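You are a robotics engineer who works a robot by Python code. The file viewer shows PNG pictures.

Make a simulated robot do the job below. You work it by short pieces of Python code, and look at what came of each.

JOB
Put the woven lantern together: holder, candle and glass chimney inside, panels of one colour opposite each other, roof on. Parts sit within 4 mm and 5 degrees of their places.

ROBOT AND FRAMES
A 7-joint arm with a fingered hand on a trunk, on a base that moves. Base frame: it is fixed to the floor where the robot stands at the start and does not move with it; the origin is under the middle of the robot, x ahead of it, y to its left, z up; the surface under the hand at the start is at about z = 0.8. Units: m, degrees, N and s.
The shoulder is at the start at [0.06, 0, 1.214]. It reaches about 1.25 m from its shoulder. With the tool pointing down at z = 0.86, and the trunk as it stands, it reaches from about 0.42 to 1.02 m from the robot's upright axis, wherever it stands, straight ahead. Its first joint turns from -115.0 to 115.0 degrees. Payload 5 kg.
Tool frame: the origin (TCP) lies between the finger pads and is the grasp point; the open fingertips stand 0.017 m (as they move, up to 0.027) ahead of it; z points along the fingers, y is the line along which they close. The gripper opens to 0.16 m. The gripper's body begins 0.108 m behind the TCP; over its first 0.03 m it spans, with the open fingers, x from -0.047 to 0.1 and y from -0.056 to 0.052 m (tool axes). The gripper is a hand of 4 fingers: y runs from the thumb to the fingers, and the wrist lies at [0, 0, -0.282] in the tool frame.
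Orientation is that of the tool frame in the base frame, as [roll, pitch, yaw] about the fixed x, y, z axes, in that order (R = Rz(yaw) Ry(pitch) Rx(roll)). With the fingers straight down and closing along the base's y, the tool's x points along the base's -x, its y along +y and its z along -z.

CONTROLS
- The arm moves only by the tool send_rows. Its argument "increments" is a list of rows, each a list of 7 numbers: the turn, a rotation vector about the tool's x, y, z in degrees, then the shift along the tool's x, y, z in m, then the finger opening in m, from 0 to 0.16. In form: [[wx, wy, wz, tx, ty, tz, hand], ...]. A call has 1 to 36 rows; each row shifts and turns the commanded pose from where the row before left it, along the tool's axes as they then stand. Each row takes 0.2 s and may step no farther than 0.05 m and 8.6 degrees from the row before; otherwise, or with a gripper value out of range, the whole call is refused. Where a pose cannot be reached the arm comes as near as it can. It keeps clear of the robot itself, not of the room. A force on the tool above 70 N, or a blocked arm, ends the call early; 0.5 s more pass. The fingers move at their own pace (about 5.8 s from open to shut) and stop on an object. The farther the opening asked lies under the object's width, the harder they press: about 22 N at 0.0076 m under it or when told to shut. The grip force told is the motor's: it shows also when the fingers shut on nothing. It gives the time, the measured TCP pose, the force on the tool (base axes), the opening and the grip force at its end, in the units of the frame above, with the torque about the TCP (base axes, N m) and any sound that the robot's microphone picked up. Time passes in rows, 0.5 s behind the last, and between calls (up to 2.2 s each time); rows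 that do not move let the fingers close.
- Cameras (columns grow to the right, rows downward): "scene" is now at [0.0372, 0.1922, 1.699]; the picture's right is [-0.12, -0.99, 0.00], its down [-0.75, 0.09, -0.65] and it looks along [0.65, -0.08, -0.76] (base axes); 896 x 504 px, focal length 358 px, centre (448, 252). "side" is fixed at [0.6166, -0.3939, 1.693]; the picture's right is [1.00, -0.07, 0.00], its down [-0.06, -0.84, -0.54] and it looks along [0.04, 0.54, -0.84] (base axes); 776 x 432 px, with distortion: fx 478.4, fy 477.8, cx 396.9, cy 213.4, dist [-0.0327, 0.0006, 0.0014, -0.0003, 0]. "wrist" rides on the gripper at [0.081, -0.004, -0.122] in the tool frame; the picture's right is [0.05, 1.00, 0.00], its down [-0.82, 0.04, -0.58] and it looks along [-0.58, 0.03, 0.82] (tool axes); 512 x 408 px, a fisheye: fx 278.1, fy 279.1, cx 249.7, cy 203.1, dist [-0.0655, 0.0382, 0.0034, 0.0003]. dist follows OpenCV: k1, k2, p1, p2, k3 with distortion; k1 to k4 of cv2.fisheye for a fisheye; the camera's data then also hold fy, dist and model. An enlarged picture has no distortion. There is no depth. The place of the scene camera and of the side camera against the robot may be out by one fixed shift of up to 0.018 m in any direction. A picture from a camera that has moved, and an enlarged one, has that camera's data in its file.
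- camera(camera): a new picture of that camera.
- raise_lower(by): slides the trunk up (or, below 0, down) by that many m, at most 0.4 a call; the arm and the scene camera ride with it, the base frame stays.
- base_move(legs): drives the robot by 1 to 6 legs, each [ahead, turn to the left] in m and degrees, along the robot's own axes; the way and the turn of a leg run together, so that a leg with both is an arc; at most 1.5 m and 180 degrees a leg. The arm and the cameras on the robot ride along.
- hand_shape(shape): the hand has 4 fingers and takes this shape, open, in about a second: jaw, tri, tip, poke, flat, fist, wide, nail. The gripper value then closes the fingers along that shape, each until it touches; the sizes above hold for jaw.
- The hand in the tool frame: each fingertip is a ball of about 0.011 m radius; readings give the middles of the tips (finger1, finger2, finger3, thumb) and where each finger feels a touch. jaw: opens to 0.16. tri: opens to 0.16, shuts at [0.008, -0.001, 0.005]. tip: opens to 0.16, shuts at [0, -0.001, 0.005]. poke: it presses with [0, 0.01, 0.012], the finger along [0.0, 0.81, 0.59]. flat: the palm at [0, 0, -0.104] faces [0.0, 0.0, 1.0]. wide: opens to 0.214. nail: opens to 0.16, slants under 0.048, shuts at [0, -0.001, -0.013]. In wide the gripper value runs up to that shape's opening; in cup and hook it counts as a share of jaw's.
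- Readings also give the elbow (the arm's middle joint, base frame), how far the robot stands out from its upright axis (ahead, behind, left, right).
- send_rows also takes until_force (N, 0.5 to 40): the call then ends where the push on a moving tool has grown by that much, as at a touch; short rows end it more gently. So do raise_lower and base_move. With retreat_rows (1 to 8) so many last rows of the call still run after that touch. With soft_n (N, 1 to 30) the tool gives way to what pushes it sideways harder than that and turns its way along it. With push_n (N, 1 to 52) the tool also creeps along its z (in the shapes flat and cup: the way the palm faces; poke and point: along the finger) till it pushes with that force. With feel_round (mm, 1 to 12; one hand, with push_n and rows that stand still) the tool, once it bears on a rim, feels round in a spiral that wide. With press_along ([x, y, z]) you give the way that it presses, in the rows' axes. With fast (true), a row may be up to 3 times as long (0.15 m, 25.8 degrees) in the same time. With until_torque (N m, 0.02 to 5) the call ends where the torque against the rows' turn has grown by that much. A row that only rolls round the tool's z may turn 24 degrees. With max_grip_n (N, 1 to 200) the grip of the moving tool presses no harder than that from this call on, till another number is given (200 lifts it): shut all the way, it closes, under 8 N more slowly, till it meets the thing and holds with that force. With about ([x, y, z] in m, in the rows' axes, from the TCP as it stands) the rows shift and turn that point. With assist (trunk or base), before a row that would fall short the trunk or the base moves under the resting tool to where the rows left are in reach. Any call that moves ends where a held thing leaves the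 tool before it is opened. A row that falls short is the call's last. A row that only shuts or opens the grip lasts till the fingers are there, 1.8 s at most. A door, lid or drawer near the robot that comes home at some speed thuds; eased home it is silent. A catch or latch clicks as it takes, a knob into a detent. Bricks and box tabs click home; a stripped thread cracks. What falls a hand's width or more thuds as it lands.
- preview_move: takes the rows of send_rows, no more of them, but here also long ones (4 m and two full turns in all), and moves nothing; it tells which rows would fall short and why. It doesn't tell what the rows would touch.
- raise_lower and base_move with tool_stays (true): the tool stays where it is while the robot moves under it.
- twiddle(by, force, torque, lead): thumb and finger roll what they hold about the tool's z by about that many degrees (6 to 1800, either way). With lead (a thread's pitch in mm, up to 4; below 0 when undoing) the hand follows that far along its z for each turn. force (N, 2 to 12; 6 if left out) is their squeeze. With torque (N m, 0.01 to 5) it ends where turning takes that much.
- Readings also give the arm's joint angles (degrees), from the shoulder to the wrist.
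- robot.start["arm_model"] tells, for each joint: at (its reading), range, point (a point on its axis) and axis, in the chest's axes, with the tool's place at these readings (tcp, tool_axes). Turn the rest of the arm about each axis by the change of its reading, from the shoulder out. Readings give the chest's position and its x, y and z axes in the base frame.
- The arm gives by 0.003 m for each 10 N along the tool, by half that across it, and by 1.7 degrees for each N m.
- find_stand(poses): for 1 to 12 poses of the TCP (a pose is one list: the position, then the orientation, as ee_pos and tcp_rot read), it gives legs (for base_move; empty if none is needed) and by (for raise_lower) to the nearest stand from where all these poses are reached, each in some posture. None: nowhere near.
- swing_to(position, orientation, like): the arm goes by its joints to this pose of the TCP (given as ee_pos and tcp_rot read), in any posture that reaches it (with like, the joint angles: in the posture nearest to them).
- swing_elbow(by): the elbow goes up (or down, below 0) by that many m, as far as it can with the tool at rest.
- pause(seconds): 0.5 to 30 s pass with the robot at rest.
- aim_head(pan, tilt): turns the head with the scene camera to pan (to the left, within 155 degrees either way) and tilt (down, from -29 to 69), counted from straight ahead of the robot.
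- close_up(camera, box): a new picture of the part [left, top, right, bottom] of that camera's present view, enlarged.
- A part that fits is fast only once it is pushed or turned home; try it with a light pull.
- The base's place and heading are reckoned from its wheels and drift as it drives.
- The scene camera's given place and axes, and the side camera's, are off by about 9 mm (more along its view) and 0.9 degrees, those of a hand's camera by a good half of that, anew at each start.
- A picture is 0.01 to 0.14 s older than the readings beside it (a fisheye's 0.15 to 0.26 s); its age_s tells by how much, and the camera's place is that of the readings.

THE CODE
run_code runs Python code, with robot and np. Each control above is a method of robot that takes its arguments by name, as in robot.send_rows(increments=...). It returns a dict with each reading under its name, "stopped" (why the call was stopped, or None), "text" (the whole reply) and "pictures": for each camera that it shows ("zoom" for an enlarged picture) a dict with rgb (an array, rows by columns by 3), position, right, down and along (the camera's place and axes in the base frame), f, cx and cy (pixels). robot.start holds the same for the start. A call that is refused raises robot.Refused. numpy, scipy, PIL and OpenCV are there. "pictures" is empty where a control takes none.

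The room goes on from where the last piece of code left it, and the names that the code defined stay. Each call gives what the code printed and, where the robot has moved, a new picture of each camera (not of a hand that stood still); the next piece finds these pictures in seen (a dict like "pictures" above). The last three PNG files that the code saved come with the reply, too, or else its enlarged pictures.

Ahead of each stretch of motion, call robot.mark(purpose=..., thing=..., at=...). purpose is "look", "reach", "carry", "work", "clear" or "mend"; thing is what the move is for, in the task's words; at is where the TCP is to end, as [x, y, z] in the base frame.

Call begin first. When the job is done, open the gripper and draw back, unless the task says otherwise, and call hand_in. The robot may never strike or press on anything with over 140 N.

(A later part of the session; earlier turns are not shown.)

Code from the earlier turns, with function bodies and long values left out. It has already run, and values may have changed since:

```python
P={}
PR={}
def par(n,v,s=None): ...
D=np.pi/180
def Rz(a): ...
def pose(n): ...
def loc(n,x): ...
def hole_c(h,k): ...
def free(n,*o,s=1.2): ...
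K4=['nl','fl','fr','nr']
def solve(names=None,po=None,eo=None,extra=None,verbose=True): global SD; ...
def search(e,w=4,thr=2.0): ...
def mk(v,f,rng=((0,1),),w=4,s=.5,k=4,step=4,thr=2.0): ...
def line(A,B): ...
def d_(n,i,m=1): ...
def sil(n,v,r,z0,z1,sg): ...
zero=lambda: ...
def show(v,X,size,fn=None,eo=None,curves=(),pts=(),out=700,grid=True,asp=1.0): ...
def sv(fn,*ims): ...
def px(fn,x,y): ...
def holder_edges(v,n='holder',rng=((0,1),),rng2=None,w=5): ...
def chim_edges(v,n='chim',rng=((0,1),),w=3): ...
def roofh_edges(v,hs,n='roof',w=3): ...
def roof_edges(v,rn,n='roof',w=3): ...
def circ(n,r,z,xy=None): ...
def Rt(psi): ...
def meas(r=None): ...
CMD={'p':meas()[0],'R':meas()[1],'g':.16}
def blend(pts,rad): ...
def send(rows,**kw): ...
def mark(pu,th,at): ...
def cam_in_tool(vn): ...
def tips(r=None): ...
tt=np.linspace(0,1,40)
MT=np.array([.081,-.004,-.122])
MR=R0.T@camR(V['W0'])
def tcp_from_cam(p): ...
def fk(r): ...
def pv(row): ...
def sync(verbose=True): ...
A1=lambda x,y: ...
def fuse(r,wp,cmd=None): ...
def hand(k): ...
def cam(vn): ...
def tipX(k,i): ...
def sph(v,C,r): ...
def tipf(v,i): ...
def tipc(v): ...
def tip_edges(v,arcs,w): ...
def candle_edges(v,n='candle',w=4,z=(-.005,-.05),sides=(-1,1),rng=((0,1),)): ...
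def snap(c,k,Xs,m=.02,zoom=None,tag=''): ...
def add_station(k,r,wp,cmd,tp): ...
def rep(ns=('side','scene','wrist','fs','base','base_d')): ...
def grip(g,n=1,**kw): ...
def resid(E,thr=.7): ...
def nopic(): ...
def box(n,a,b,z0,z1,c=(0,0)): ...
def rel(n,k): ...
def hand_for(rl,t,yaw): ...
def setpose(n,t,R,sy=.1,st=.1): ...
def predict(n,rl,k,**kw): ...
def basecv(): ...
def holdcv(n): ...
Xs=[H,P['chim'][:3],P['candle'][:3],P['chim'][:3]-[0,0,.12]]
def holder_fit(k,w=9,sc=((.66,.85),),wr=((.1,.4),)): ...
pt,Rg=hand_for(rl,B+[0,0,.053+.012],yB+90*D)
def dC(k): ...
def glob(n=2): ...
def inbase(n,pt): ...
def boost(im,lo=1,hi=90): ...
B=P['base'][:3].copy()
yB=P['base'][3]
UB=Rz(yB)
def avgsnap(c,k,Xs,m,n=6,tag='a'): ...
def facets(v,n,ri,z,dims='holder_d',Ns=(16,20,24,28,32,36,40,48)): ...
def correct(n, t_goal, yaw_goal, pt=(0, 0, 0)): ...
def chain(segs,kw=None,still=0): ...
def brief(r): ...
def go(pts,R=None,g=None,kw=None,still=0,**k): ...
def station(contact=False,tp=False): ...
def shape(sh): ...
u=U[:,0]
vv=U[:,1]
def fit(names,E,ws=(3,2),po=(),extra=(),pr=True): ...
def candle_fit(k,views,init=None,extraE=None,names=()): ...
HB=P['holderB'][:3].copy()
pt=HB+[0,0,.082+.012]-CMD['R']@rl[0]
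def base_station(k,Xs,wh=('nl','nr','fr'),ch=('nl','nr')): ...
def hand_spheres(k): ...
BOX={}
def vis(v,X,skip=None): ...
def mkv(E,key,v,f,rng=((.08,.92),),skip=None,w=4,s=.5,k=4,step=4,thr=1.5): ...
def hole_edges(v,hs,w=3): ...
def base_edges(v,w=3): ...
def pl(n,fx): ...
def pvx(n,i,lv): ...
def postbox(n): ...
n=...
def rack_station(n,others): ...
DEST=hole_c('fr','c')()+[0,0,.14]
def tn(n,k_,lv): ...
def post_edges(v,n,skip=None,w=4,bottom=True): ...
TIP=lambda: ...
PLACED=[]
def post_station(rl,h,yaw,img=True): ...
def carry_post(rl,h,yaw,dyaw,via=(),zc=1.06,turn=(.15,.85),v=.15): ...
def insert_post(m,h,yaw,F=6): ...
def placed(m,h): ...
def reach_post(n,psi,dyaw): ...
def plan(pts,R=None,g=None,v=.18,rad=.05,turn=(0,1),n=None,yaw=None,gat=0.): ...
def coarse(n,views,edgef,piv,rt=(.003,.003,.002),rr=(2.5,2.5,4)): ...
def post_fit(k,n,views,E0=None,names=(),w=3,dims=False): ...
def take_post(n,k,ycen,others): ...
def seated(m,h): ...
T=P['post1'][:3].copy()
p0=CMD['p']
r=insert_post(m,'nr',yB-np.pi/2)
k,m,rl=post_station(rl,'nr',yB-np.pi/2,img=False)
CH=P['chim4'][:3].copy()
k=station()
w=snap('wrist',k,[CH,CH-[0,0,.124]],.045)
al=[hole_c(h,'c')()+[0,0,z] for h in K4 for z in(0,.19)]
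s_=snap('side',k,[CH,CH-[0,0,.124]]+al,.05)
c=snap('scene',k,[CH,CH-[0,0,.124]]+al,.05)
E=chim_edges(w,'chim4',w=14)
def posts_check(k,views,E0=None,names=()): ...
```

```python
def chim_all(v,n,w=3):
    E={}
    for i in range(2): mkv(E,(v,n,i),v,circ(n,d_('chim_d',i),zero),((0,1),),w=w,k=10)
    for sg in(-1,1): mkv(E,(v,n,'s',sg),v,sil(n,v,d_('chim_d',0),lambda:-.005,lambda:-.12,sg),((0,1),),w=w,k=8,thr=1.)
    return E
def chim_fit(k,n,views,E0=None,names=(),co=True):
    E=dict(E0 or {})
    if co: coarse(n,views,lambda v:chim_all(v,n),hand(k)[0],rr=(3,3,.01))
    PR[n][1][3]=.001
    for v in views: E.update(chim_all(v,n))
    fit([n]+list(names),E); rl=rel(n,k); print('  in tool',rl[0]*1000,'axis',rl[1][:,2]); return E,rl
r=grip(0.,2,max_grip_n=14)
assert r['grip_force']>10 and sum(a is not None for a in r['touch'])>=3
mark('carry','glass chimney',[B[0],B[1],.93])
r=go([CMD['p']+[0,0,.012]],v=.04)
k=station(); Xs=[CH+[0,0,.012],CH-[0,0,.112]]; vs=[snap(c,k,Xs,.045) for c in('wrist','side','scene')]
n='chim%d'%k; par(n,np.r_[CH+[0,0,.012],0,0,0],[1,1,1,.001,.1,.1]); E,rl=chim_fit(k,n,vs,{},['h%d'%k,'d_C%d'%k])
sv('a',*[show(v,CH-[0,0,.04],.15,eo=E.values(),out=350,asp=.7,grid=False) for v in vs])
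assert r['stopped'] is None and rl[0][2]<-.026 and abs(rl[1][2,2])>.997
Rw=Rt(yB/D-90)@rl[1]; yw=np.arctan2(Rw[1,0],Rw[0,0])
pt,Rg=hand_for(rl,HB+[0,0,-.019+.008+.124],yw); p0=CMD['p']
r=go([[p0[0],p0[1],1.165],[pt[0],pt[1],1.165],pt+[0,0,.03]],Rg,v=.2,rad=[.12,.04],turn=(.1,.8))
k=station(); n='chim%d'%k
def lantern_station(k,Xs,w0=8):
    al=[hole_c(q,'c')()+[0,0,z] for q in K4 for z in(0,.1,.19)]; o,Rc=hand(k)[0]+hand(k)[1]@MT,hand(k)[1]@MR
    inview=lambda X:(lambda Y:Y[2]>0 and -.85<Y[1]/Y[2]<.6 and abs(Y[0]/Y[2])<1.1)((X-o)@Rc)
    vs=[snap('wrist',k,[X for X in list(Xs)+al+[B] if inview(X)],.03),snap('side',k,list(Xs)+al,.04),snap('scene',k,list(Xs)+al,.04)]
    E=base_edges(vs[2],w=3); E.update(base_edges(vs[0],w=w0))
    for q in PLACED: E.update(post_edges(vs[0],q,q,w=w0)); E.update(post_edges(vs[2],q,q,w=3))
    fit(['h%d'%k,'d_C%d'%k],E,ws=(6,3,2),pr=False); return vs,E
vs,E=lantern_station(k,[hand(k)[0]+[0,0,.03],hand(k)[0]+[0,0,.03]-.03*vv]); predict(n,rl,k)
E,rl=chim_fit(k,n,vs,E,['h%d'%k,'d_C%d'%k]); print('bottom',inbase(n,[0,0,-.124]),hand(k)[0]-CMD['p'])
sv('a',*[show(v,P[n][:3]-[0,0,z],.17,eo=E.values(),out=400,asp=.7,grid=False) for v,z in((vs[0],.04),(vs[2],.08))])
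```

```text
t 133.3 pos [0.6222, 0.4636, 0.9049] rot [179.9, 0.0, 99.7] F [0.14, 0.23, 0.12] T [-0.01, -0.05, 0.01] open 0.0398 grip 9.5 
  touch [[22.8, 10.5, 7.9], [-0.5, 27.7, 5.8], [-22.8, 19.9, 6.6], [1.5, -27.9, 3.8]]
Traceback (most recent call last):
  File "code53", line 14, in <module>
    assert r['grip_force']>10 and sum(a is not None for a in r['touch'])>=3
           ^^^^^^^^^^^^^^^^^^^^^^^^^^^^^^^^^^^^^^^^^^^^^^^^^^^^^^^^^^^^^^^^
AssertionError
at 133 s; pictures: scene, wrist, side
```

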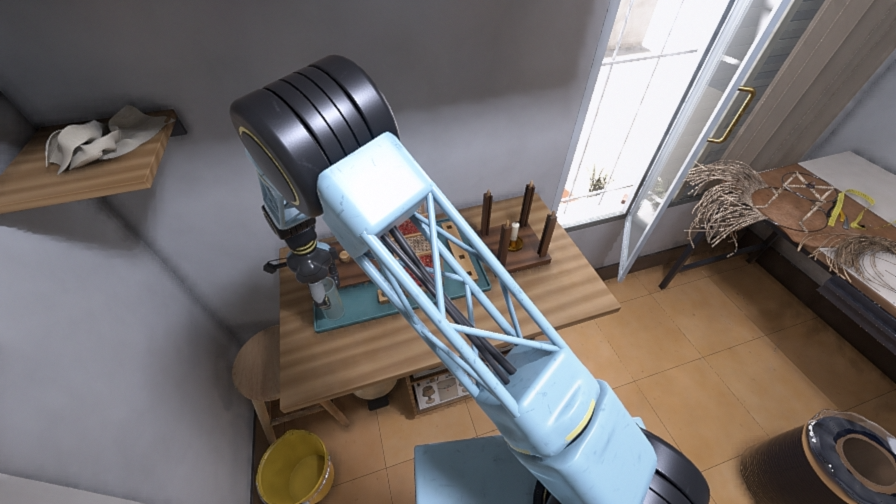

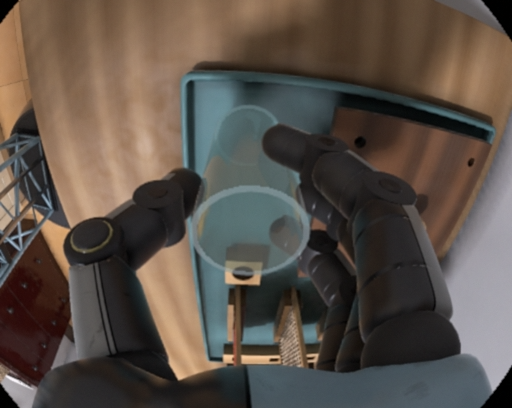

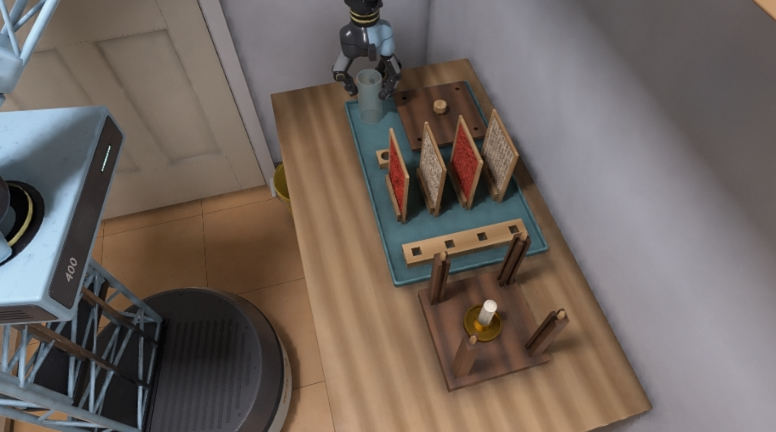

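```python
k=station(); Xs=[CH+[0,0,.012],CH-[0,0,.124]]; vs=[snap(c,k,Xs,.045) for c in('wrist','side','scene')]
n='chim%d'%k; par(n,np.r_[CH-.002*vv-.001*u,0,0,0],[1,1,1,.001,.1,.1]); E,rl0=chim_fit(k,n,vs,{},['h%d'%k,'d_C%d'%k])
mark('carry','glass chimney',[B[0],B[1],.93])
r=go([CMD['p']+[0,0,.008]],v=.02)
k=station(); vs=[snap(c,k,Xs,.045) for c in('wrist','side','scene')]
n='chim%d'%k; predict(n,rl0,k); E,rl=chim_fit(k,n,vs,{},['h%d'%k,'d_C%d'%k])
sv('a',*[show(v,CH-[0,0,.04],.15,eo=E.values(),out=350,asp=.7,grid=False) for v in vs])
```

```text
station 36 cmd [0.6222 0.4632 0.9049] tips [[30, 15, 8], [0, 37, 6], [-30, 25, 7], [0, -38, 4]]
cost 20.6 n 462
  chim36 [0.6221 0.4603 0.9338] [-0.    0.19  0.57] sd [0.06 0.39 0.35] [0.06 0.07 0.05]
  in tool [ -2.9576  -0.0766 -29.1508] axis [-0.008   0.0122 -0.9999]
t 134.4 pos [0.6223, 0.4643, 0.9122] rot [179.9, 0.0, 99.7] F [-0.1, 0.7, -0.5] T [0.02, 0.02, -0.02] open 0.0402 grip 13.9 
  touch [[22.5, 11.4, 7.3], [-0.3, 27.6, 5.9], [-22.7, 20.2, 6.0], [0.2, -27.7, 3.9]]
  station 37 cmd [0.6222 0.4633 0.9129] tips [[30, 15, 7], [0, 37, 6], [-30, 25, 6], [0, -38, 4]]
cost 19.9 n 465
  chim37 [0.6227 0.4607 0.9419] [-0.02  0.38  0.23] sd [0.06 0.39 0.35] [0.06 0.07 0.05]
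  in tool [ -3.0508  -0.3233 -29.237 ] axis [-0.0094  0.0064 -0.9999]
at 134 s; pictures: scene, wrist, side, a.png
```

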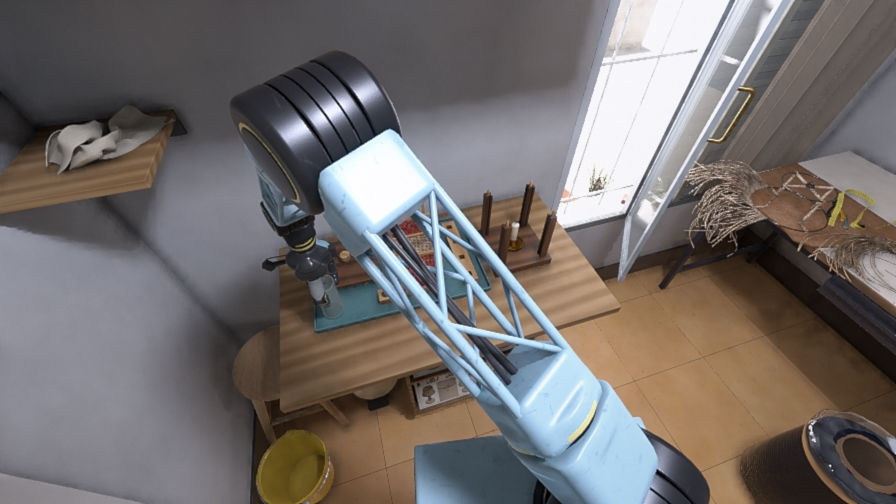

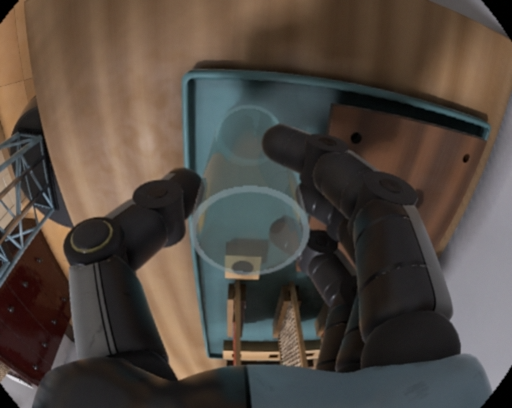

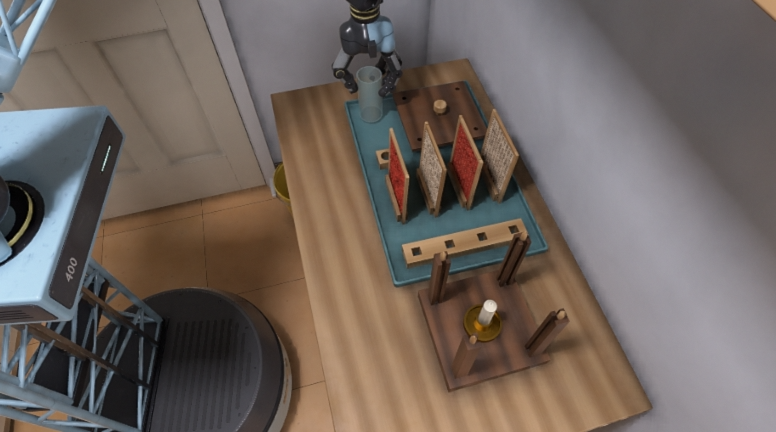

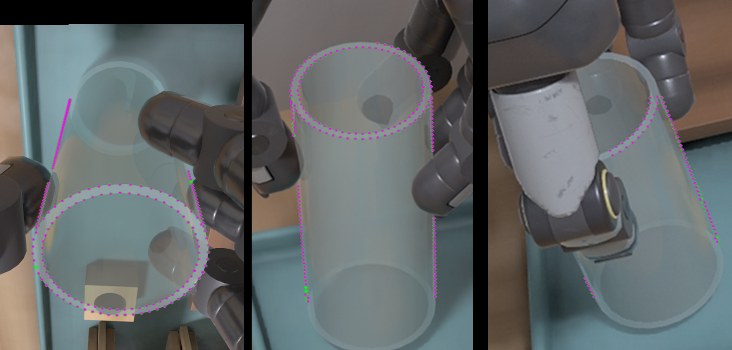

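```python
Rw=Rt(yB/D-90)@rl[1]; yw=np.arctan2(Rw[1,0],Rw[0,0])
pt,Rg=hand_for(rl,HB+[0,0,-.019+.010+.124],yw); p0=CMD['p']
r=go([[p0[0],p0[1]-.01,1.165],[pt[0],pt[1],1.165],pt],Rg,v=.19,rad=[.14,.045],turn=(.1,.8))
k=station(); n='chim%d'%k
def lantern_station(k,Xs,w0=8):
    al=[hole_c(q,'c')()+[0,0,z] for q in K4 for z in(0,.1,.19)]; o,Rc=hand(k)[0]+hand(k)[1]@MT,hand(k)[1]@MR
    inview=lambda X:(lambda Y:Y[2]>0 and -.85<Y[1]/Y[2]<.6 and abs(Y[0]/Y[2])<1.1)((X-o)@Rc)
    vs=[snap('wrist',k,[X for X in list(Xs)+al+[B] if inview(X)],.03),snap('side',k,list(Xs)+al,.04),snap('scene',k,list(Xs)+al,.04)]
    E=base_edges(vs[2],w=3); E.update(base_edges(vs[0],w=w0))
    for q in PLACED: E.update(post_edges(vs[0],q,q,w=w0)); E.update(post_edges(vs[2],q,q,w=3))
    fit(['h%d'%k,'d_C%d'%k],E,ws=(6,3,2),pr=False); return vs,E
vs,E=lantern_station(k,[hand(k)[0]+[0,0,.03],hand(k)[0]+[0,0,.03]-.03*vv]); predict(n,rl,k)
E,rl=chim_fit(k,n,vs,E,['h%d'%k,'d_C%d'%k],co=False); print('bottom',inbase(n,[0,0,-.124]),hand(k)[0]-CMD['p'])
sv('a',*[show(v,P[n][:3]-[0,0,z],.15,eo=E.values(),curves=[circ(n,d_('chim_d',0),lambda:-.124)(tt)],out=400,asp=.7,grid=False) for v,z in((vs[0],.04),(vs[2],.08))])
```

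```text
t 141.2 pos [0.7982, -0.0978, 0.945] rot [179.8, 0.7, 100.7] F [0.5, 0.6, -1.0] T [0.0, -0.01, 0.03] open 0.0398 grip 14.8 
  touch [[23.3, 11.1, 6.2], [-0.1, 28.0, 5.9], [-22.9, 20.1, 6.8], [1.2, -28.0, 4.3]]
  station 38 cmd [ 0.7984 -0.097   0.9452] tips [[30, 15, 8], [0, 37, 6], [-30, 25, 6], [0, -38, 4]]
cost 181.4 n 2152
  chim38 [ 0.7992 -0.0993  0.9724] [ 1.   -0.79  0.09] sd [0.03 0.04 0.06] [0.06 0.04 0.03]
  in tool [ -2.8234   0.2372 -29.1337] axis [ 0.      0.0112 -0.9999]
bottom [-0.2285 -1.0408 18.796 ] [ 0.0003  0.0001 -0.002 ]
at 141 s; pictures: scene, wrist, side, a.png
```

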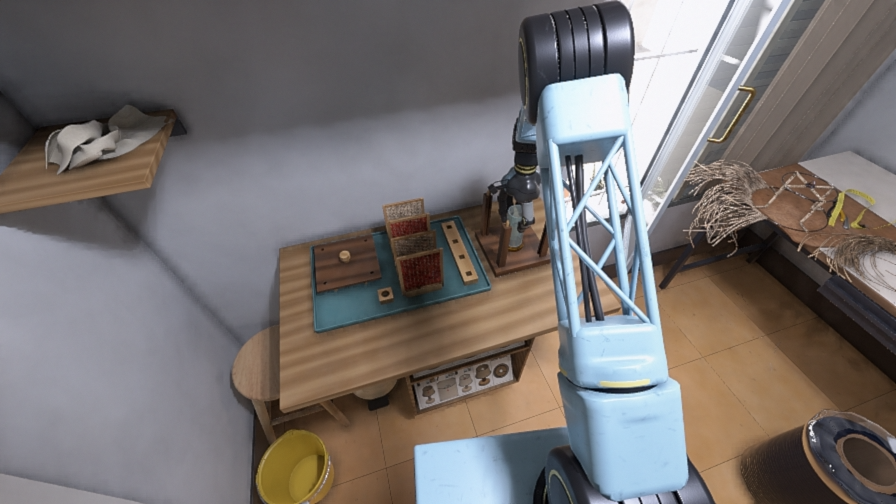

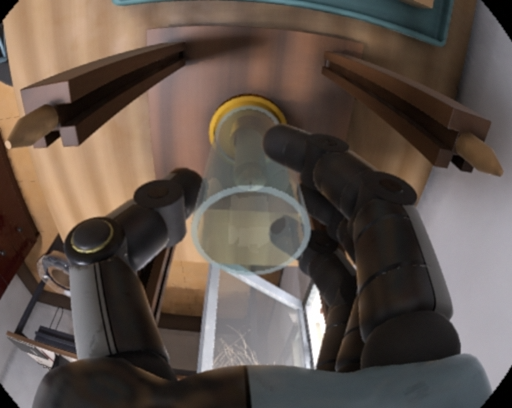

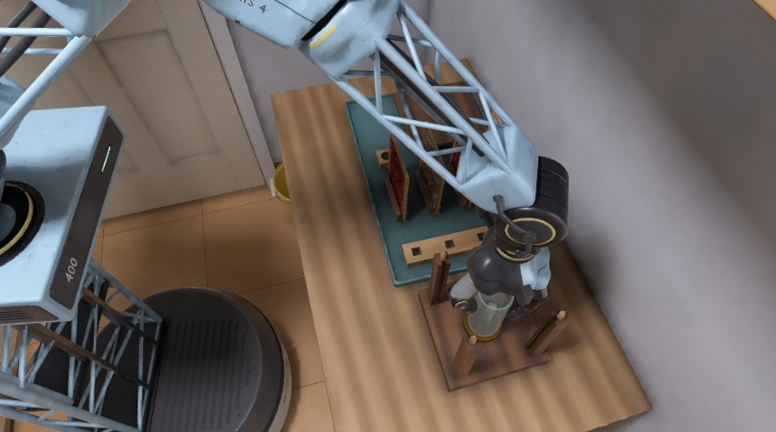

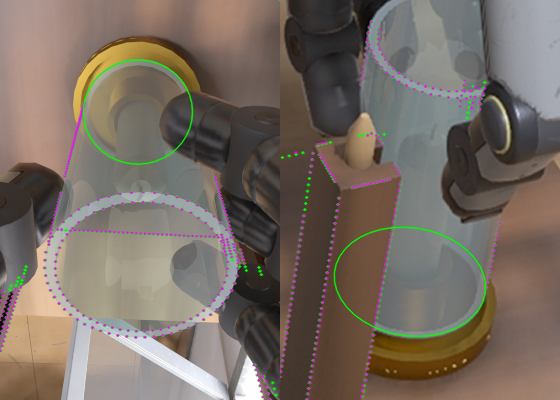

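```python
p1,R1=correct(n,B+[-.0002,-.0002,.0145],P[n][3],(0,0,-.124))
r=chain([dict(pts=[p1],R=R1,n=2,v=.025),dict(pts=[p1-[0,0,.014]],v=.01)],kw=dict(until_force=3.5))
k=station(); n='chim%d'%k
vs,E=lantern_station(k,[hand(k)[0]+[0,0,.03],hand(k)[0]+[0,0,.03]-.03*vv]); predict(n,rl,k)
E,rl=chim_fit(k,n,vs,E,['h%d'%k,'d_C%d'%k],co=False); print('bottom',inbase(n,[0,0,-.124]),hand(k)[0]-CMD['p'])
par('pan_d',[.003,.0645,.165],.003)
def pnl(n,sx,sy,lv): return lambda: loc(n,[sx*P['pan_d'][0],sy*P['pan_d'][1],-lv*P['pan_d'][2]])
def panel_edges(v,n,skip=None,w=3,bottom=True):
    E={}; t,R=pose(n); o=(cam(v)[0]-t)@R; th,hw,hh=P['pan_d']; dist=np.linalg.norm(o)
    fx={s:(s*o[0]-th)/dist for s in(-1,1)}; fy={s:(s*o[1]-hw)/dist for s in(-1,1)}
    for sx in(-1,1):
        mkv(E,(v,n,'t',sx),v,line(pnl(n,sx,-1,0),pnl(n,sx,1,0)),((.03,.97),),skip,w,k=6,s=.6 if fx[sx]<0 else 1.)
        if bottom and fx[sx]>.1: mkv(E,(v,n,'b',sx),v,line(pnl(n,sx,-1,1),pnl(n,sx,1,1)),((.03,.97),),skip,w,k=6,s=.6)
        for sy in(-1,1):
            if fx[sx]>0 or fy[sy]>0: mkv(E,(v,n,'v',sx,sy),v,line(pnl(n,sx,sy,0),pnl(n,sx,sy,1)),((.02,.98 if bottom else .8),),skip,w,k=8,s=1. if(fx[sx]>0 and fy[sy]>0) else .6)
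    for sy in(-1,1):
        mkv(E,(v,n,'te',sy),v,line(pnl(n,-1,sy,0),pnl(n,1,sy,0)),((.25,.75),),skip,w,k=2,s=1.,step=2)
        if bottom and fy[sy]>.08: mkv(E,(v,n,'be',sy),v,line(pnl(n,-1,sy,1),pnl(n,1,sy,1)),((.25,.75),),skip,w,k=2,s=.6,step=2)
    return E
def panbox(n): return lambda:(loc(n,[0,0,-P['pan_d'][2]/2]),pose(n)[1],P['pan_d']*[1,1,.5]+.001)
PA=['pan%d'%i for i in(1,2,3,4)]
for i,a in enumerate(PA): par(a,np.r_[(P['Xp%dl'%(i+1)]+P['Xp%dr'%(i+1)])/2,9.65*D,0,0],[1,1,1,.05,.03,.03]); BOX[a]=panbox(a)
E2={}
for a in PA:
    for v in('S0','C0','W0','S35'): E2.update(panel_edges(v,a,a,bottom=False))
    E2.update({kk:e for kk,e in panel_edges('S35',a,a,w=5).items() if kk[2]=='be'})
fit(PA+['pan_d'],E2)
sv('a',show(vs[2],B+[0,0,.02],.09,out=330,grid=False),show('W0',loc('pan2',[0,.06,-.005]),.04,eo=E2.values(),out=330,grid=False),show('S35',loc('pan2',[0,-.06,-.15]),.05,eo=E2.values(),out=330,grid=False))
```

```text
t 143.9 pos [0.7985, -0.0984, 0.9304] rot [179.4, -0.2, 100.7] F [-0.6, -0.5, 0.7] T [0.02, -0.02, -0.05] open 0.0396 grip 13.3 STOPPED stopped in row 11: the force on the tool changed by as much as was asked; the commanded pose now lies on the row's line, as far along as the tool got
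  touch [[22.5, 11.3, 8.6], [0.2, 28.0, 6.2], [-23.3, 19.9, 5.7], [0.0, -27.9, 3.7]]
  station 39 cmd [ 0.7982 -0.0975  0.9305] tips [[30, 15, 8], [0, 37, 6], [-30, 25, 6], [0, -38, 4]]
cost 170.9 n 2019
  chim39 [ 0.7988 -0.1001  0.9594] [ 1.04 -0.11  0.05] sd [0.03 0.04 0.08] [0.06 0.04 0.04]
  in tool [ -2.6486   0.2923 -29.2331] axis [ 0.0048  0.0121 -0.9999]
bottom [-0.4031 -0.3837  5.797 ] [ 0.0001  0.     -0.0003]
cost 143.4 n 3905
  pan1 [0.6684 0.2023 0.9735] [9.75 0.11 0.26] sd [0.05 0.08 0.12] [0.05 0.06 0.07]
  pan2 [0.7405 0.2149 0.9733] [ 9.8  -0.17  1.53] sd [0.05 0.07 0.1 ] [0.03 0.05 0.05]
  pan3 [0.8125 0.2272 0.9733] [ 9.77 -0.15  1.53] sd [0.06 0.07 0.1 ] [0.04 0.06 0.05]
  pan4 [0.8845 0.2398 0.9731] [ 9.77 -0.28  1.51] sd [0.06 0.06 0.1 ] [0.04 0.07 0.06]
  pan_d [0.0027 0.064  0.1656] [0.     0.     0.0002]
at 144 s; pictures: scene, wrist, side, a.png
```

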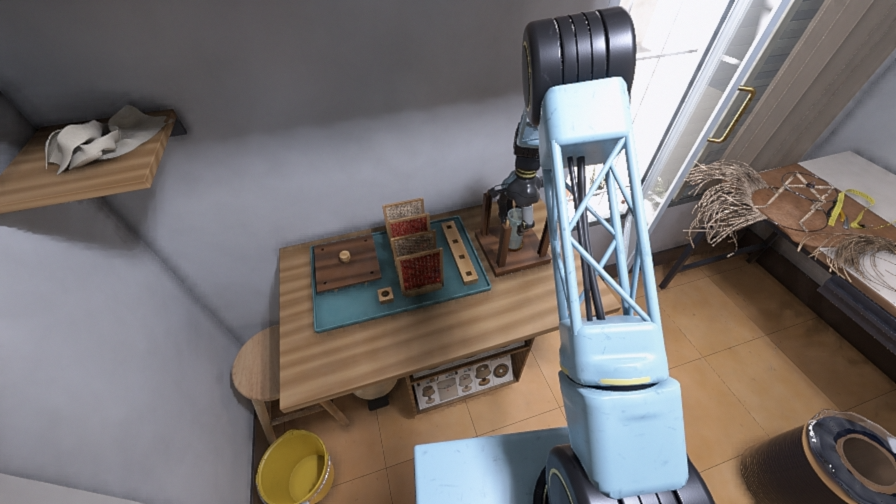

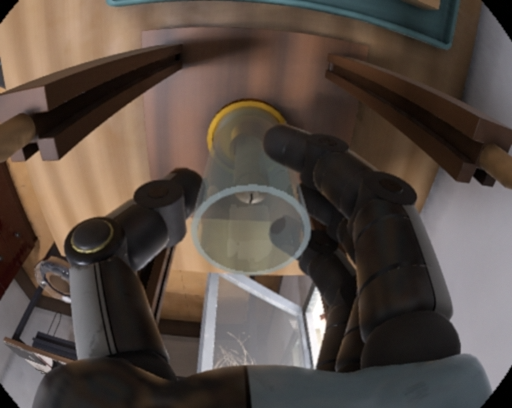

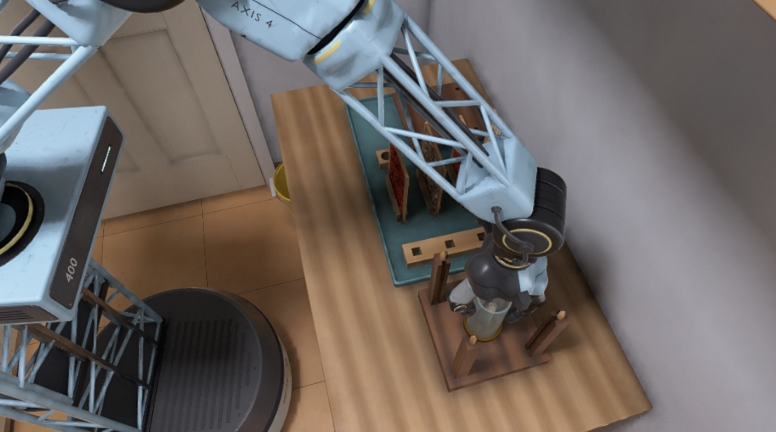

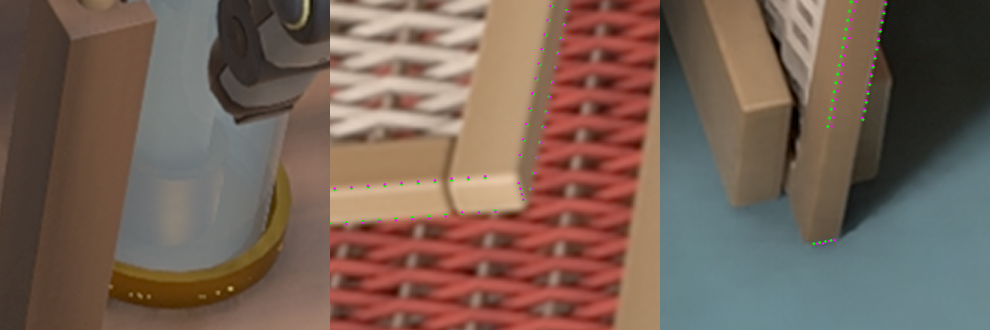

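```python
par('chimB',P['chim39'],[1,1,1,.001,.1,.1])
mark('clear','glass chimney',[CMD['p'][0],CMD['p'][1],1.05])
grip(.074,1)
def reach_panel(a,gat=0.,dyaw=None,turn=(.2,.85)):
    T=loc(a,[0,0,-.02]); p0=CMD['p']; mark('reach','panel',[T[0],T[1],.958])
    go([[p0[0],p0[1],1.08],[T[0],T[1],1.08],[T[0],T[1],.995]],Rt(9.75-90),.026,v=.17,rad=[.04,.06],gat=gat,turn=turn,yaw=dyaw)
    k=station(); Xs=[loc(a,[0,y,z]) for y in(-.064,.064) for z in(0,-.165)]
    w=snap('wrist',k,Xs,.03); s_=snap('side',k,Xs+[hand(k)[0]],.05)
    m='rpan%d'%k; par(m,P[a],[1,1,1,.1,.1,.1]); coarse(m,[w],lambda v:panel_edges(v,m,a,bottom=False),hand(k)[0],rt=(.0025,.0025,.002),rr=(.3,.3,.4))
    d=P[m][:3]-P[a][:3]; P['h%d'%k][3:]=-d
    E=panel_edges(w,a,a,w=5,bottom=False); E.update(tip_edges(s_,{2:(.25,.52),3:(-.03,.2)},4)); fit(['h%d'%k],E)
    t=(T-hand(k)[0])@hand(k)[1]; print('  grip point in tool',t*1000,'hand-cmd',(hand(k)[0]-CMD['p'])*1000); return k,t,w,s_,E
k,t,w,s_,E=reach_panel('pan1',gat=.2)
sv('a',show(w,P['pan1'][:3]-[0,0,.02],.16,eo=E.values(),out=400,asp=.4,grid=False),show(s_,P['pan1'][:3],.14,eo=E.values(),out=400,grid=False))
```

```text
t 145.8 pos [0.7986, -0.0983, 0.9301] rot [179.4, -0.3, 100.8] F [-0.02, -0.24, 0.63] T [0.02, 0.01, -0.02] open 0.076 grip 0.1 
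t 150.2 pos [0.6691, 0.2007, 0.9957] rot [-180.0, 0.1, 99.6] F [1.0, -0.1, -0.7] T [-0.02, 0.03, -0.03] open 0.0261 grip 0.0 
  station 40 cmd [0.6683 0.2023 0.995 ] tips [[30, 24, 6], [0, 23, 6], [-30, 24, 7], [0, -25, 4]]
cost 22.1 n 208
  grip point in tool [-0.5959 -1.0094 41.4778] hand-cmd [0.9068 0.8033 0.0014]
at 150 s; pictures: scene, wrist, side, a.png
```

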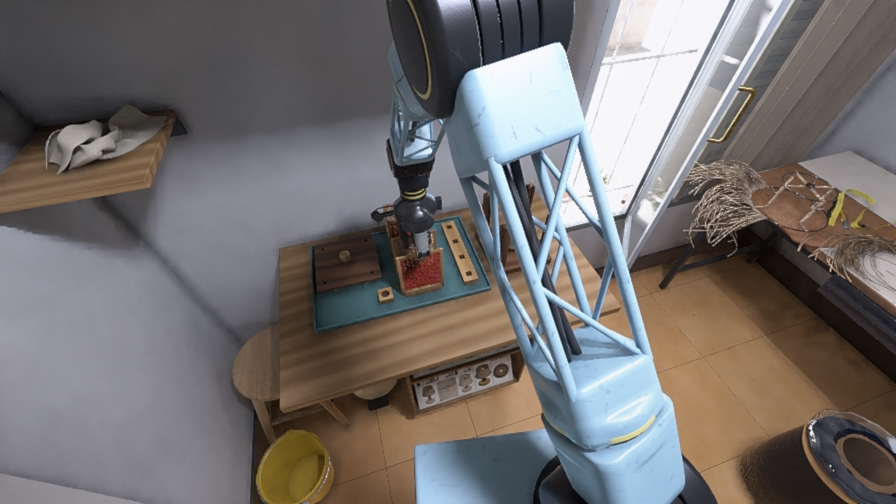

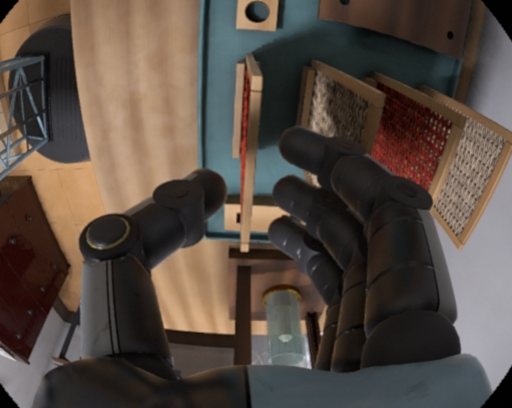

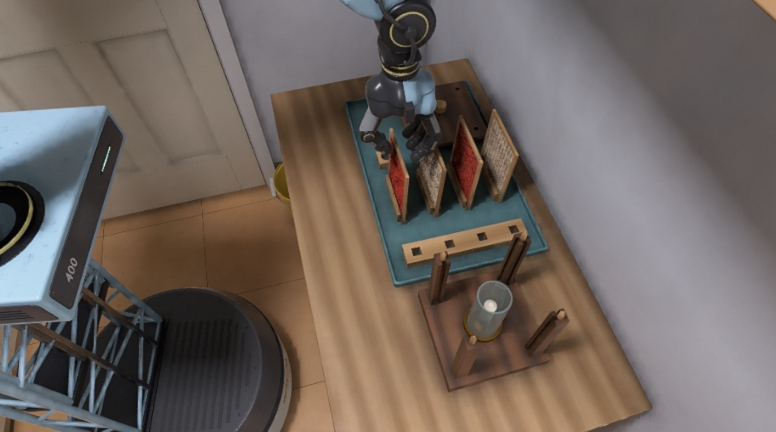

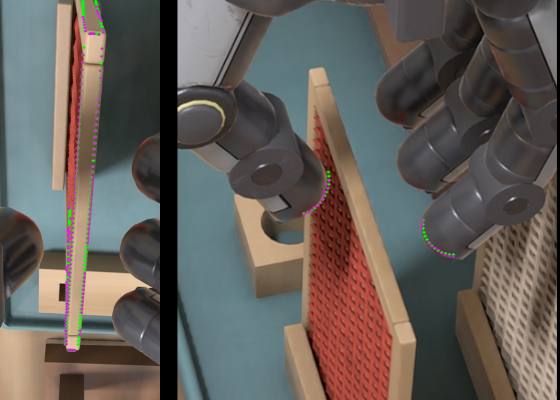

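```python
def pan_corners(n): return [loc(n,[0,y,z]) for y in(-.064,.064) for z in(0,-.165)]
def panel_fit(k,n,views,E0=None,names=(),rr=(4,4,3)):
    E=dict(E0 or {}); coarse(n,views,lambda v:panel_edges(v,n),hand(k)[0],rt=(.0025,.0025,.002),rr=rr)
    for v in views: E.update(panel_edges(v,n,None,w=3))
    fit([n]+list(names),E,ws=(3,2)); rl=rel(n,k)
    print('  in tool',rl[0]*1000,'axis',rl[1][:,2],'yaw',round(np.arctan2(rl[1][1,0],rl[1][0,0])/D,2)); return E,rl
def take_panel(a,t,lift=.04):
    assert np.abs(t[:2]).max()<.004
    p=CMD['p']+CMD['R']@np.array([t[0],t[1],0])*.6; p[2]=.958
    go([p],g=.018,v=.07); r=grip(0.,3,max_grip_n=15)
    assert r['grip_force']>8 and r['touch'][3] is not None
    BOX.pop(a)
    if lift: mark('carry','panel',DEST); r=go([CMD['p']+[0,0,lift]],v=.05)
    k=station(); m='pan_%d'%k; par(m,P[a]+[0,0,lift,0,0,0],[1,1,1,.1,.1,.1]); Xs=pan_corners(m)
    vs=[snap(c,k,Xs,.025) for c in('wrist','side','scene')]
    E,rl=panel_fit(k,m,vs,{},['h%d'%k,'d_C%d'%k])
    sv('a',*[show(v,loc(m,[0,0,z]),s,eo=E.values(),out=400,asp=q,grid=False) for v,z,s,q in zip(vs,(-.03,-.08,-.08),(.2,.22,.2),(.3,.5,.9))])
    return k,m,rl
DEST=B+UB@[-.07,0,.15]
k,m,rl=take_panel('pan1',t)
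```

```text
t 151.5 pos [0.6688, 0.2029, 0.9575] rot [-180.0, 0.1, 99.6] F [-0.4, -0.9, -0.2] T [0.01, -0.02, -0.03] open 0.0173 grip 0.1 
t 153.0 pos [0.6691, 0.2029, 0.9573] rot [179.9, 0.1, 99.6] F [0.13, 0.07, 0.3] T [0.03, -0.04, -0.02] open 0.0012 grip 15.2 
  touch [[29.9, 2.8, 6.0], [-0.4, 3.0, 5.9], [-30.6, 3.7, 6.0], [-0.2, -3.0, 5.5]]
t 154.6 pos [0.6673, 0.2016, 0.9984] rot [179.9, 0.1, 99.6] F [0.6, 0.5, -0.5] T [-0.02, 0.01, 0.01] open 0.0012 grip 15.4 
  touch [[29.8, 3.1, 5.6], [0.3, 2.4, 5.6], [-29.7, 2.6, 6.0], [0.3, -3.2, 4.7]]
  station 41 cmd [0.6677 0.2017 0.998 ] tips [[30, 12, 6], [0, 12, 6], [-30, 12, 6], [0, -13, 4]]
cost 30.1 n 842
  pan_41 [0.6689 0.2025 1.0143] [ 9.72 -0.5   3.15] sd [0.08 0.32 0.43] [0.05 0.05 0.03]
  in tool [  0.509    1.1345 -16.8009] axis [-0.0004  0.057  -0.9984] yaw 89.62
at 155 s; pictures: scene, wrist, side, a.png
```

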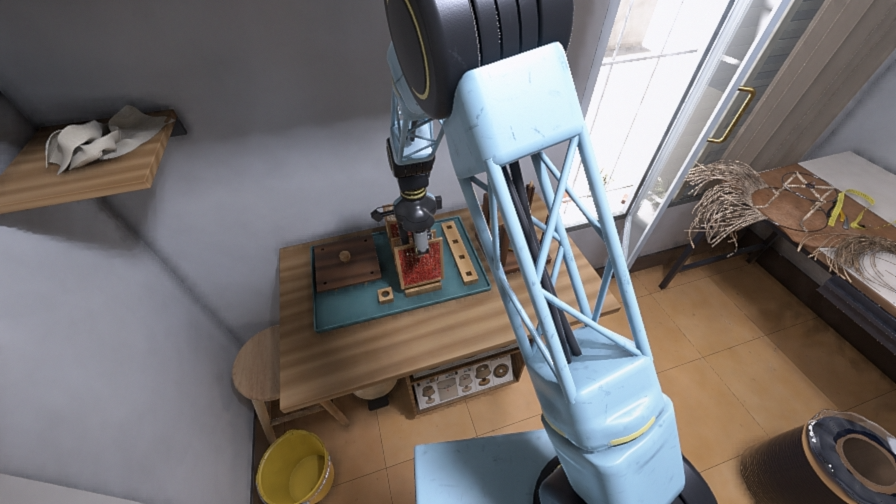

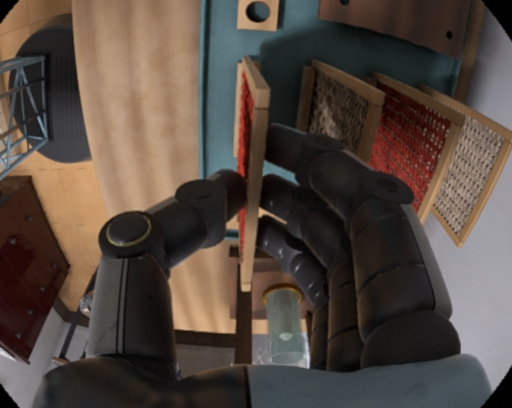

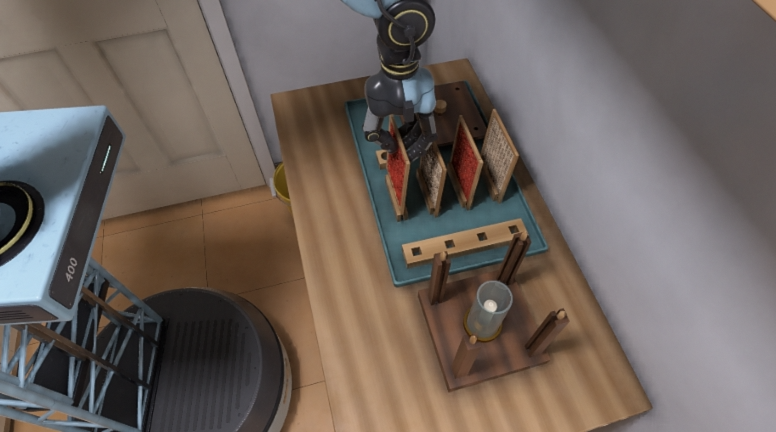

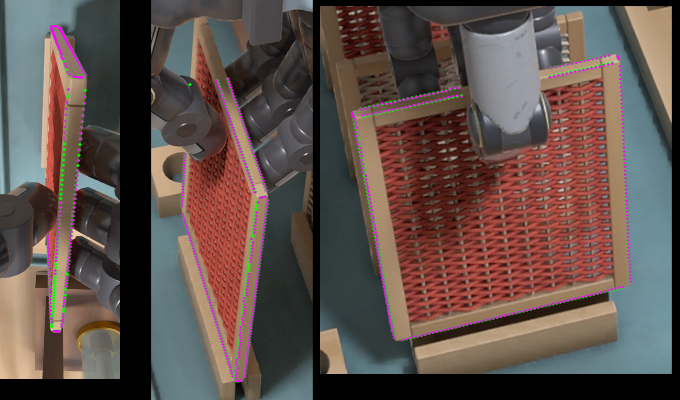

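```python
SIDE={'N':('Pnr','Pnl'),'F':('Pfr','Pfl'),'L':('Pfl','Pnl'),'R':('Pfr','Pnr')}
def slot(s):
    a,b=[P[q][:3] for q in SIDE[s]]; d=b-a; return (a+b)/2,np.arctan2(d[1],d[0])%(2*np.pi)-np.pi/2
PB=lambda:(0,0,-P['pan_d'][2])
def carry_panel(rl,s,h=.016):
    c,yw=slot(s); pt,Rg=hand_for(rl,c-PB()+[0,0,h],yw); p0=CMD['p']; zc=1.205
    return go([[p0[0],p0[1],zc],[pt[0],pt[1],zc],pt],Rg,v=.15,rad=[.08,.025],turn=(.32,.85))
def panel_station(rl,s,img=True,rr=(2,2,2)):
    k=station(); m='pan_%d'%k; predict(m,rl,k); BOX['_h']=lambda:(lambda b:(b[0],b[1],b[2]+[.003,0,0]))(panbox(m)())
    vs,E=lantern_station(k,pan_corners(m)+[hand(k)[0]]); BOX.pop('_h'); predict(m,rl,k)
    E,rl=panel_fit(k,m,vs,E,['h%d'%k,'d_C%d'%k],rr=rr); c,yw=slot(s)
    print('  BOTTOM-slot (across,along,z)',(loc(m,PB())-c)@Rz(yw)*1000,'yaw err',round((P[m][3]-yw)/D,2),'hand-cmd',(hand(k)[0]-CMD['p'])*1000)
    if img: sv('a',*[show(v,loc(m,PB()),.16,eo=[e for kk,e in E.items() if kk[1]==m],out=330,grid=False,asp=q) for v,q in zip(vs,(.4,1,1))])
    else: nopic()
    return k,m,rl
r=carry_panel(rl,'N',.023)
k,m,rl=panel_station(rl,'N')
```

```text
t 159.3 pos [0.7299, -0.1138, 1.1704] rot [176.8, 0.2, 100.1] F [-0.6, 0.5, -0.6] T [0.04, -0.02, 0.01] open 0.0012 grip 14.2 
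  touch [[29.5, 2.7, 5.8], [-0.5, 2.9, 6.0], [-29.9, 3.1, 6.2], [0.2, -2.6, 5.7]]
  station 42 cmd [ 0.7305 -0.1135  1.1707] tips [[30, 12, 6], [0, 12, 6], [-30, 12, 6], [0, -13, 4]]
cost 186.1 n 2610
  pan_42 [ 0.7299 -0.1137  1.1859] [10.24 -0.34  0.49] sd [0.06 0.07 0.12] [0.03 0.03 0.02]
  in tool [  0.4606   0.9872 -15.7609] axis [-0.0008  0.0661 -0.9978] yaw 89.89
  BOTTOM-slot (across,along,z) [-2.1035 -1.4335 21.1952] yaw err -0.3 hand-cmd [-0.5809 -0.7524 -0.5586]
at 159 s; pictures: scene, wrist, side, a.png
```

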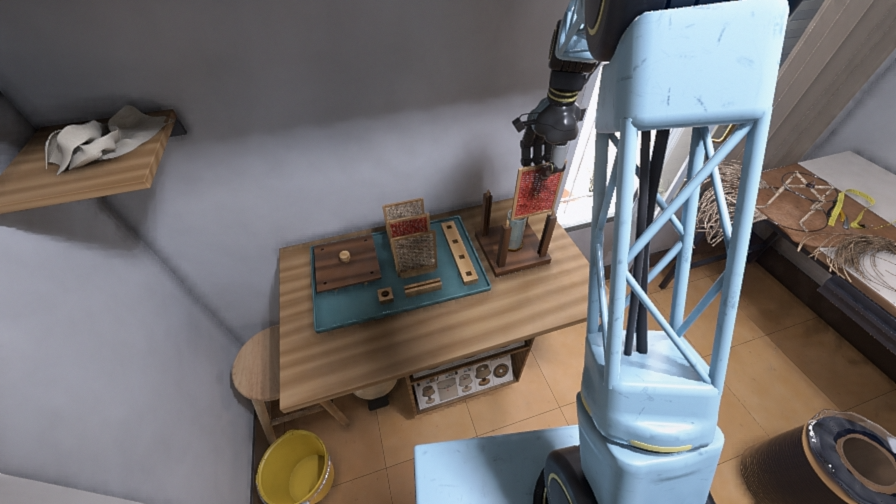

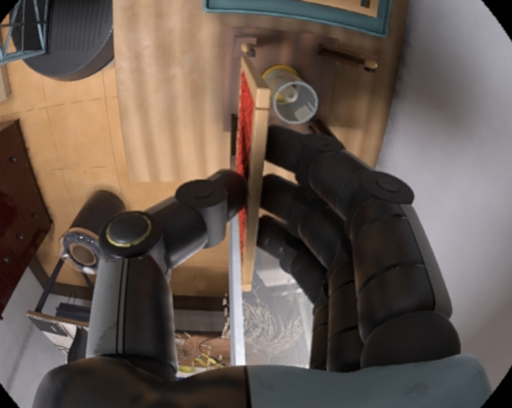

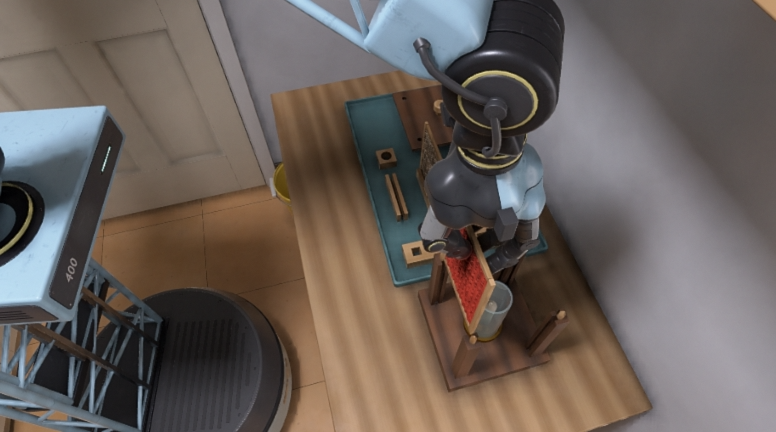

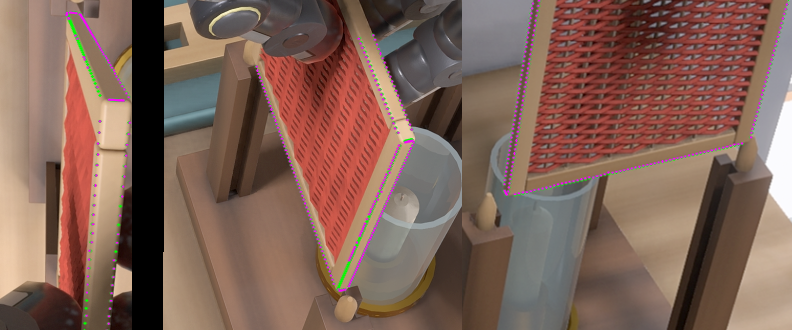

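```python
def approach_panel(m,s):
    c,yw=slot(s); z=(loc(m,PB())-c)[2]; p1,R1=correct(m,c+[0,0,z-.004],yw,PB())
    return chain([dict(pts=[p1],R=R1,n=2,v=.025),dict(pts=[p1-[0,0,z-.007]],v=.025)],kw=dict(until_force=3))
def slide_panel(m,s):
    c,yw=slot(s); p1,R1=correct(m,c+[0,0,.002],yw,PB())
    return chain([dict(pts=[p1],R=R1,n=2,v=.025),dict(pts=[p1-[0,0,.008]],v=.012),dict(pts=[p1-[0,0,.177]],v=.04)],kw=dict(until_force=5))
r=approach_panel(m,'N'); k,m,rl=panel_station(rl,'N',False,rr=(1,1,1))
assert r['stopped'] is None
r=slide_panel(m,'N'); k,m,rl=panel_station(rl,'N')
```

```text
t 160.9 pos [0.7319, -0.1111, 1.1516] rot [176.1, -0.2, 100.2] F [0.4, -0.5, 0.0] T [0.02, -0.03, 0.02] open 0.0012 grip 15.3 
  touch [[30.0, 2.8, 6.5], [0.1, 3.5, 5.6], [-29.6, 2.9, 6.4], [0.6, -3.1, 5.2]]
  station 43 cmd [ 0.7309 -0.1125  1.1526] tips [[30, 12, 6], [0, 12, 6], [-30, 12, 6], [0, -13, 4]]
cost 163.5 n 2513
  pan_43 [ 0.7312 -0.1116  1.169 ] [10.49  0.03 -0.16] sd [0.06 0.07 0.11] [0.03 0.03 0.03]
  in tool [  0.5452   1.3012 -16.4792] axis [ 0.0007  0.0656 -0.9978] yaw 89.6
  BOTTOM-slot (across,along,z) [1.6026 1.154  4.2097] yaw err -0.05 hand-cmd [ 0.239   0.413  -0.1689]
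t 169.9 pos [0.7294, -0.1142, 0.9793] rot [176.2, -0.1, 100.7] F [-0.3, -0.1, -0.3] T [0.0, -0.02, 0.02] open 0.001 grip 15.3 STOPPED stopped in row 32: the force on the tool changed by as much as was asked; the commanded pose now lies on the row's line, as far along as the tool got
  touch [[30.3, 2.7, 6.8], [-0.5, 3.1, 5.8], [-29.6, 2.4, 6.1], [0.3, -2.6, 4.5]]
  station 44 cmd [ 0.7297 -0.1132  0.9789] tips [[30, 11, 6], [0, 12, 6], [-30, 12, 6], [0, -12, 4]]
cost 123.0 n 1831
  pan_44 [ 0.9378 -1.1754  0.9934] [11.07  0.72 -0.34] sd [ 4.78 24.34  0.8 ] [0.14 0.51 0.11]
  in tool [-1082.0607     7.6002   -14.2657] axis [-0.0117  0.0592 -0.9982] yaw 89.66
  BOTTOM-slot (across,along,z) [   11.1573 -1080.6297  -171.3358] yaw err 0.53 hand-cmd [ 0.3345 -0.2179 -0.6096]
at 170 s; pictures: scene, wrist, side, n.png, a.png
```

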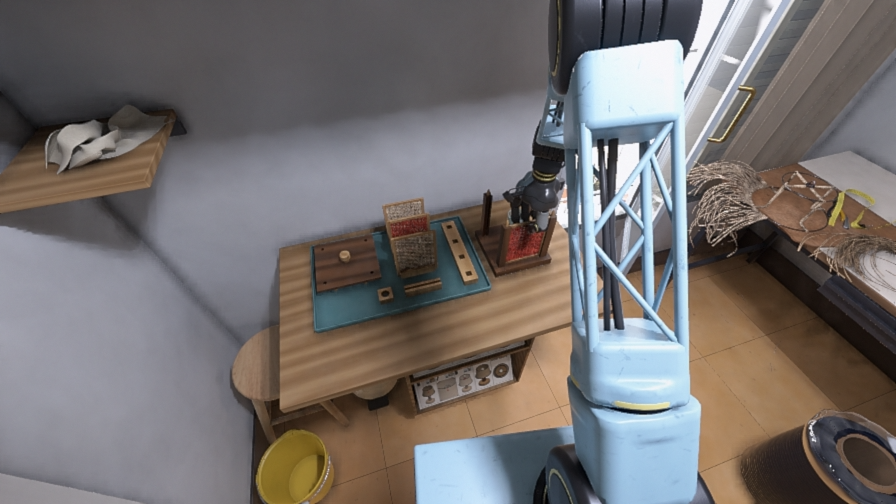

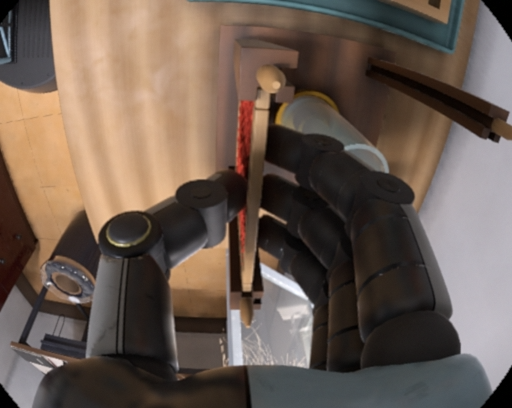

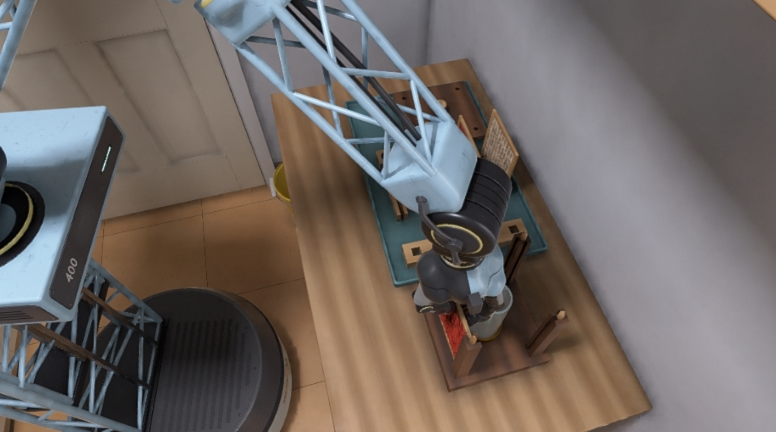

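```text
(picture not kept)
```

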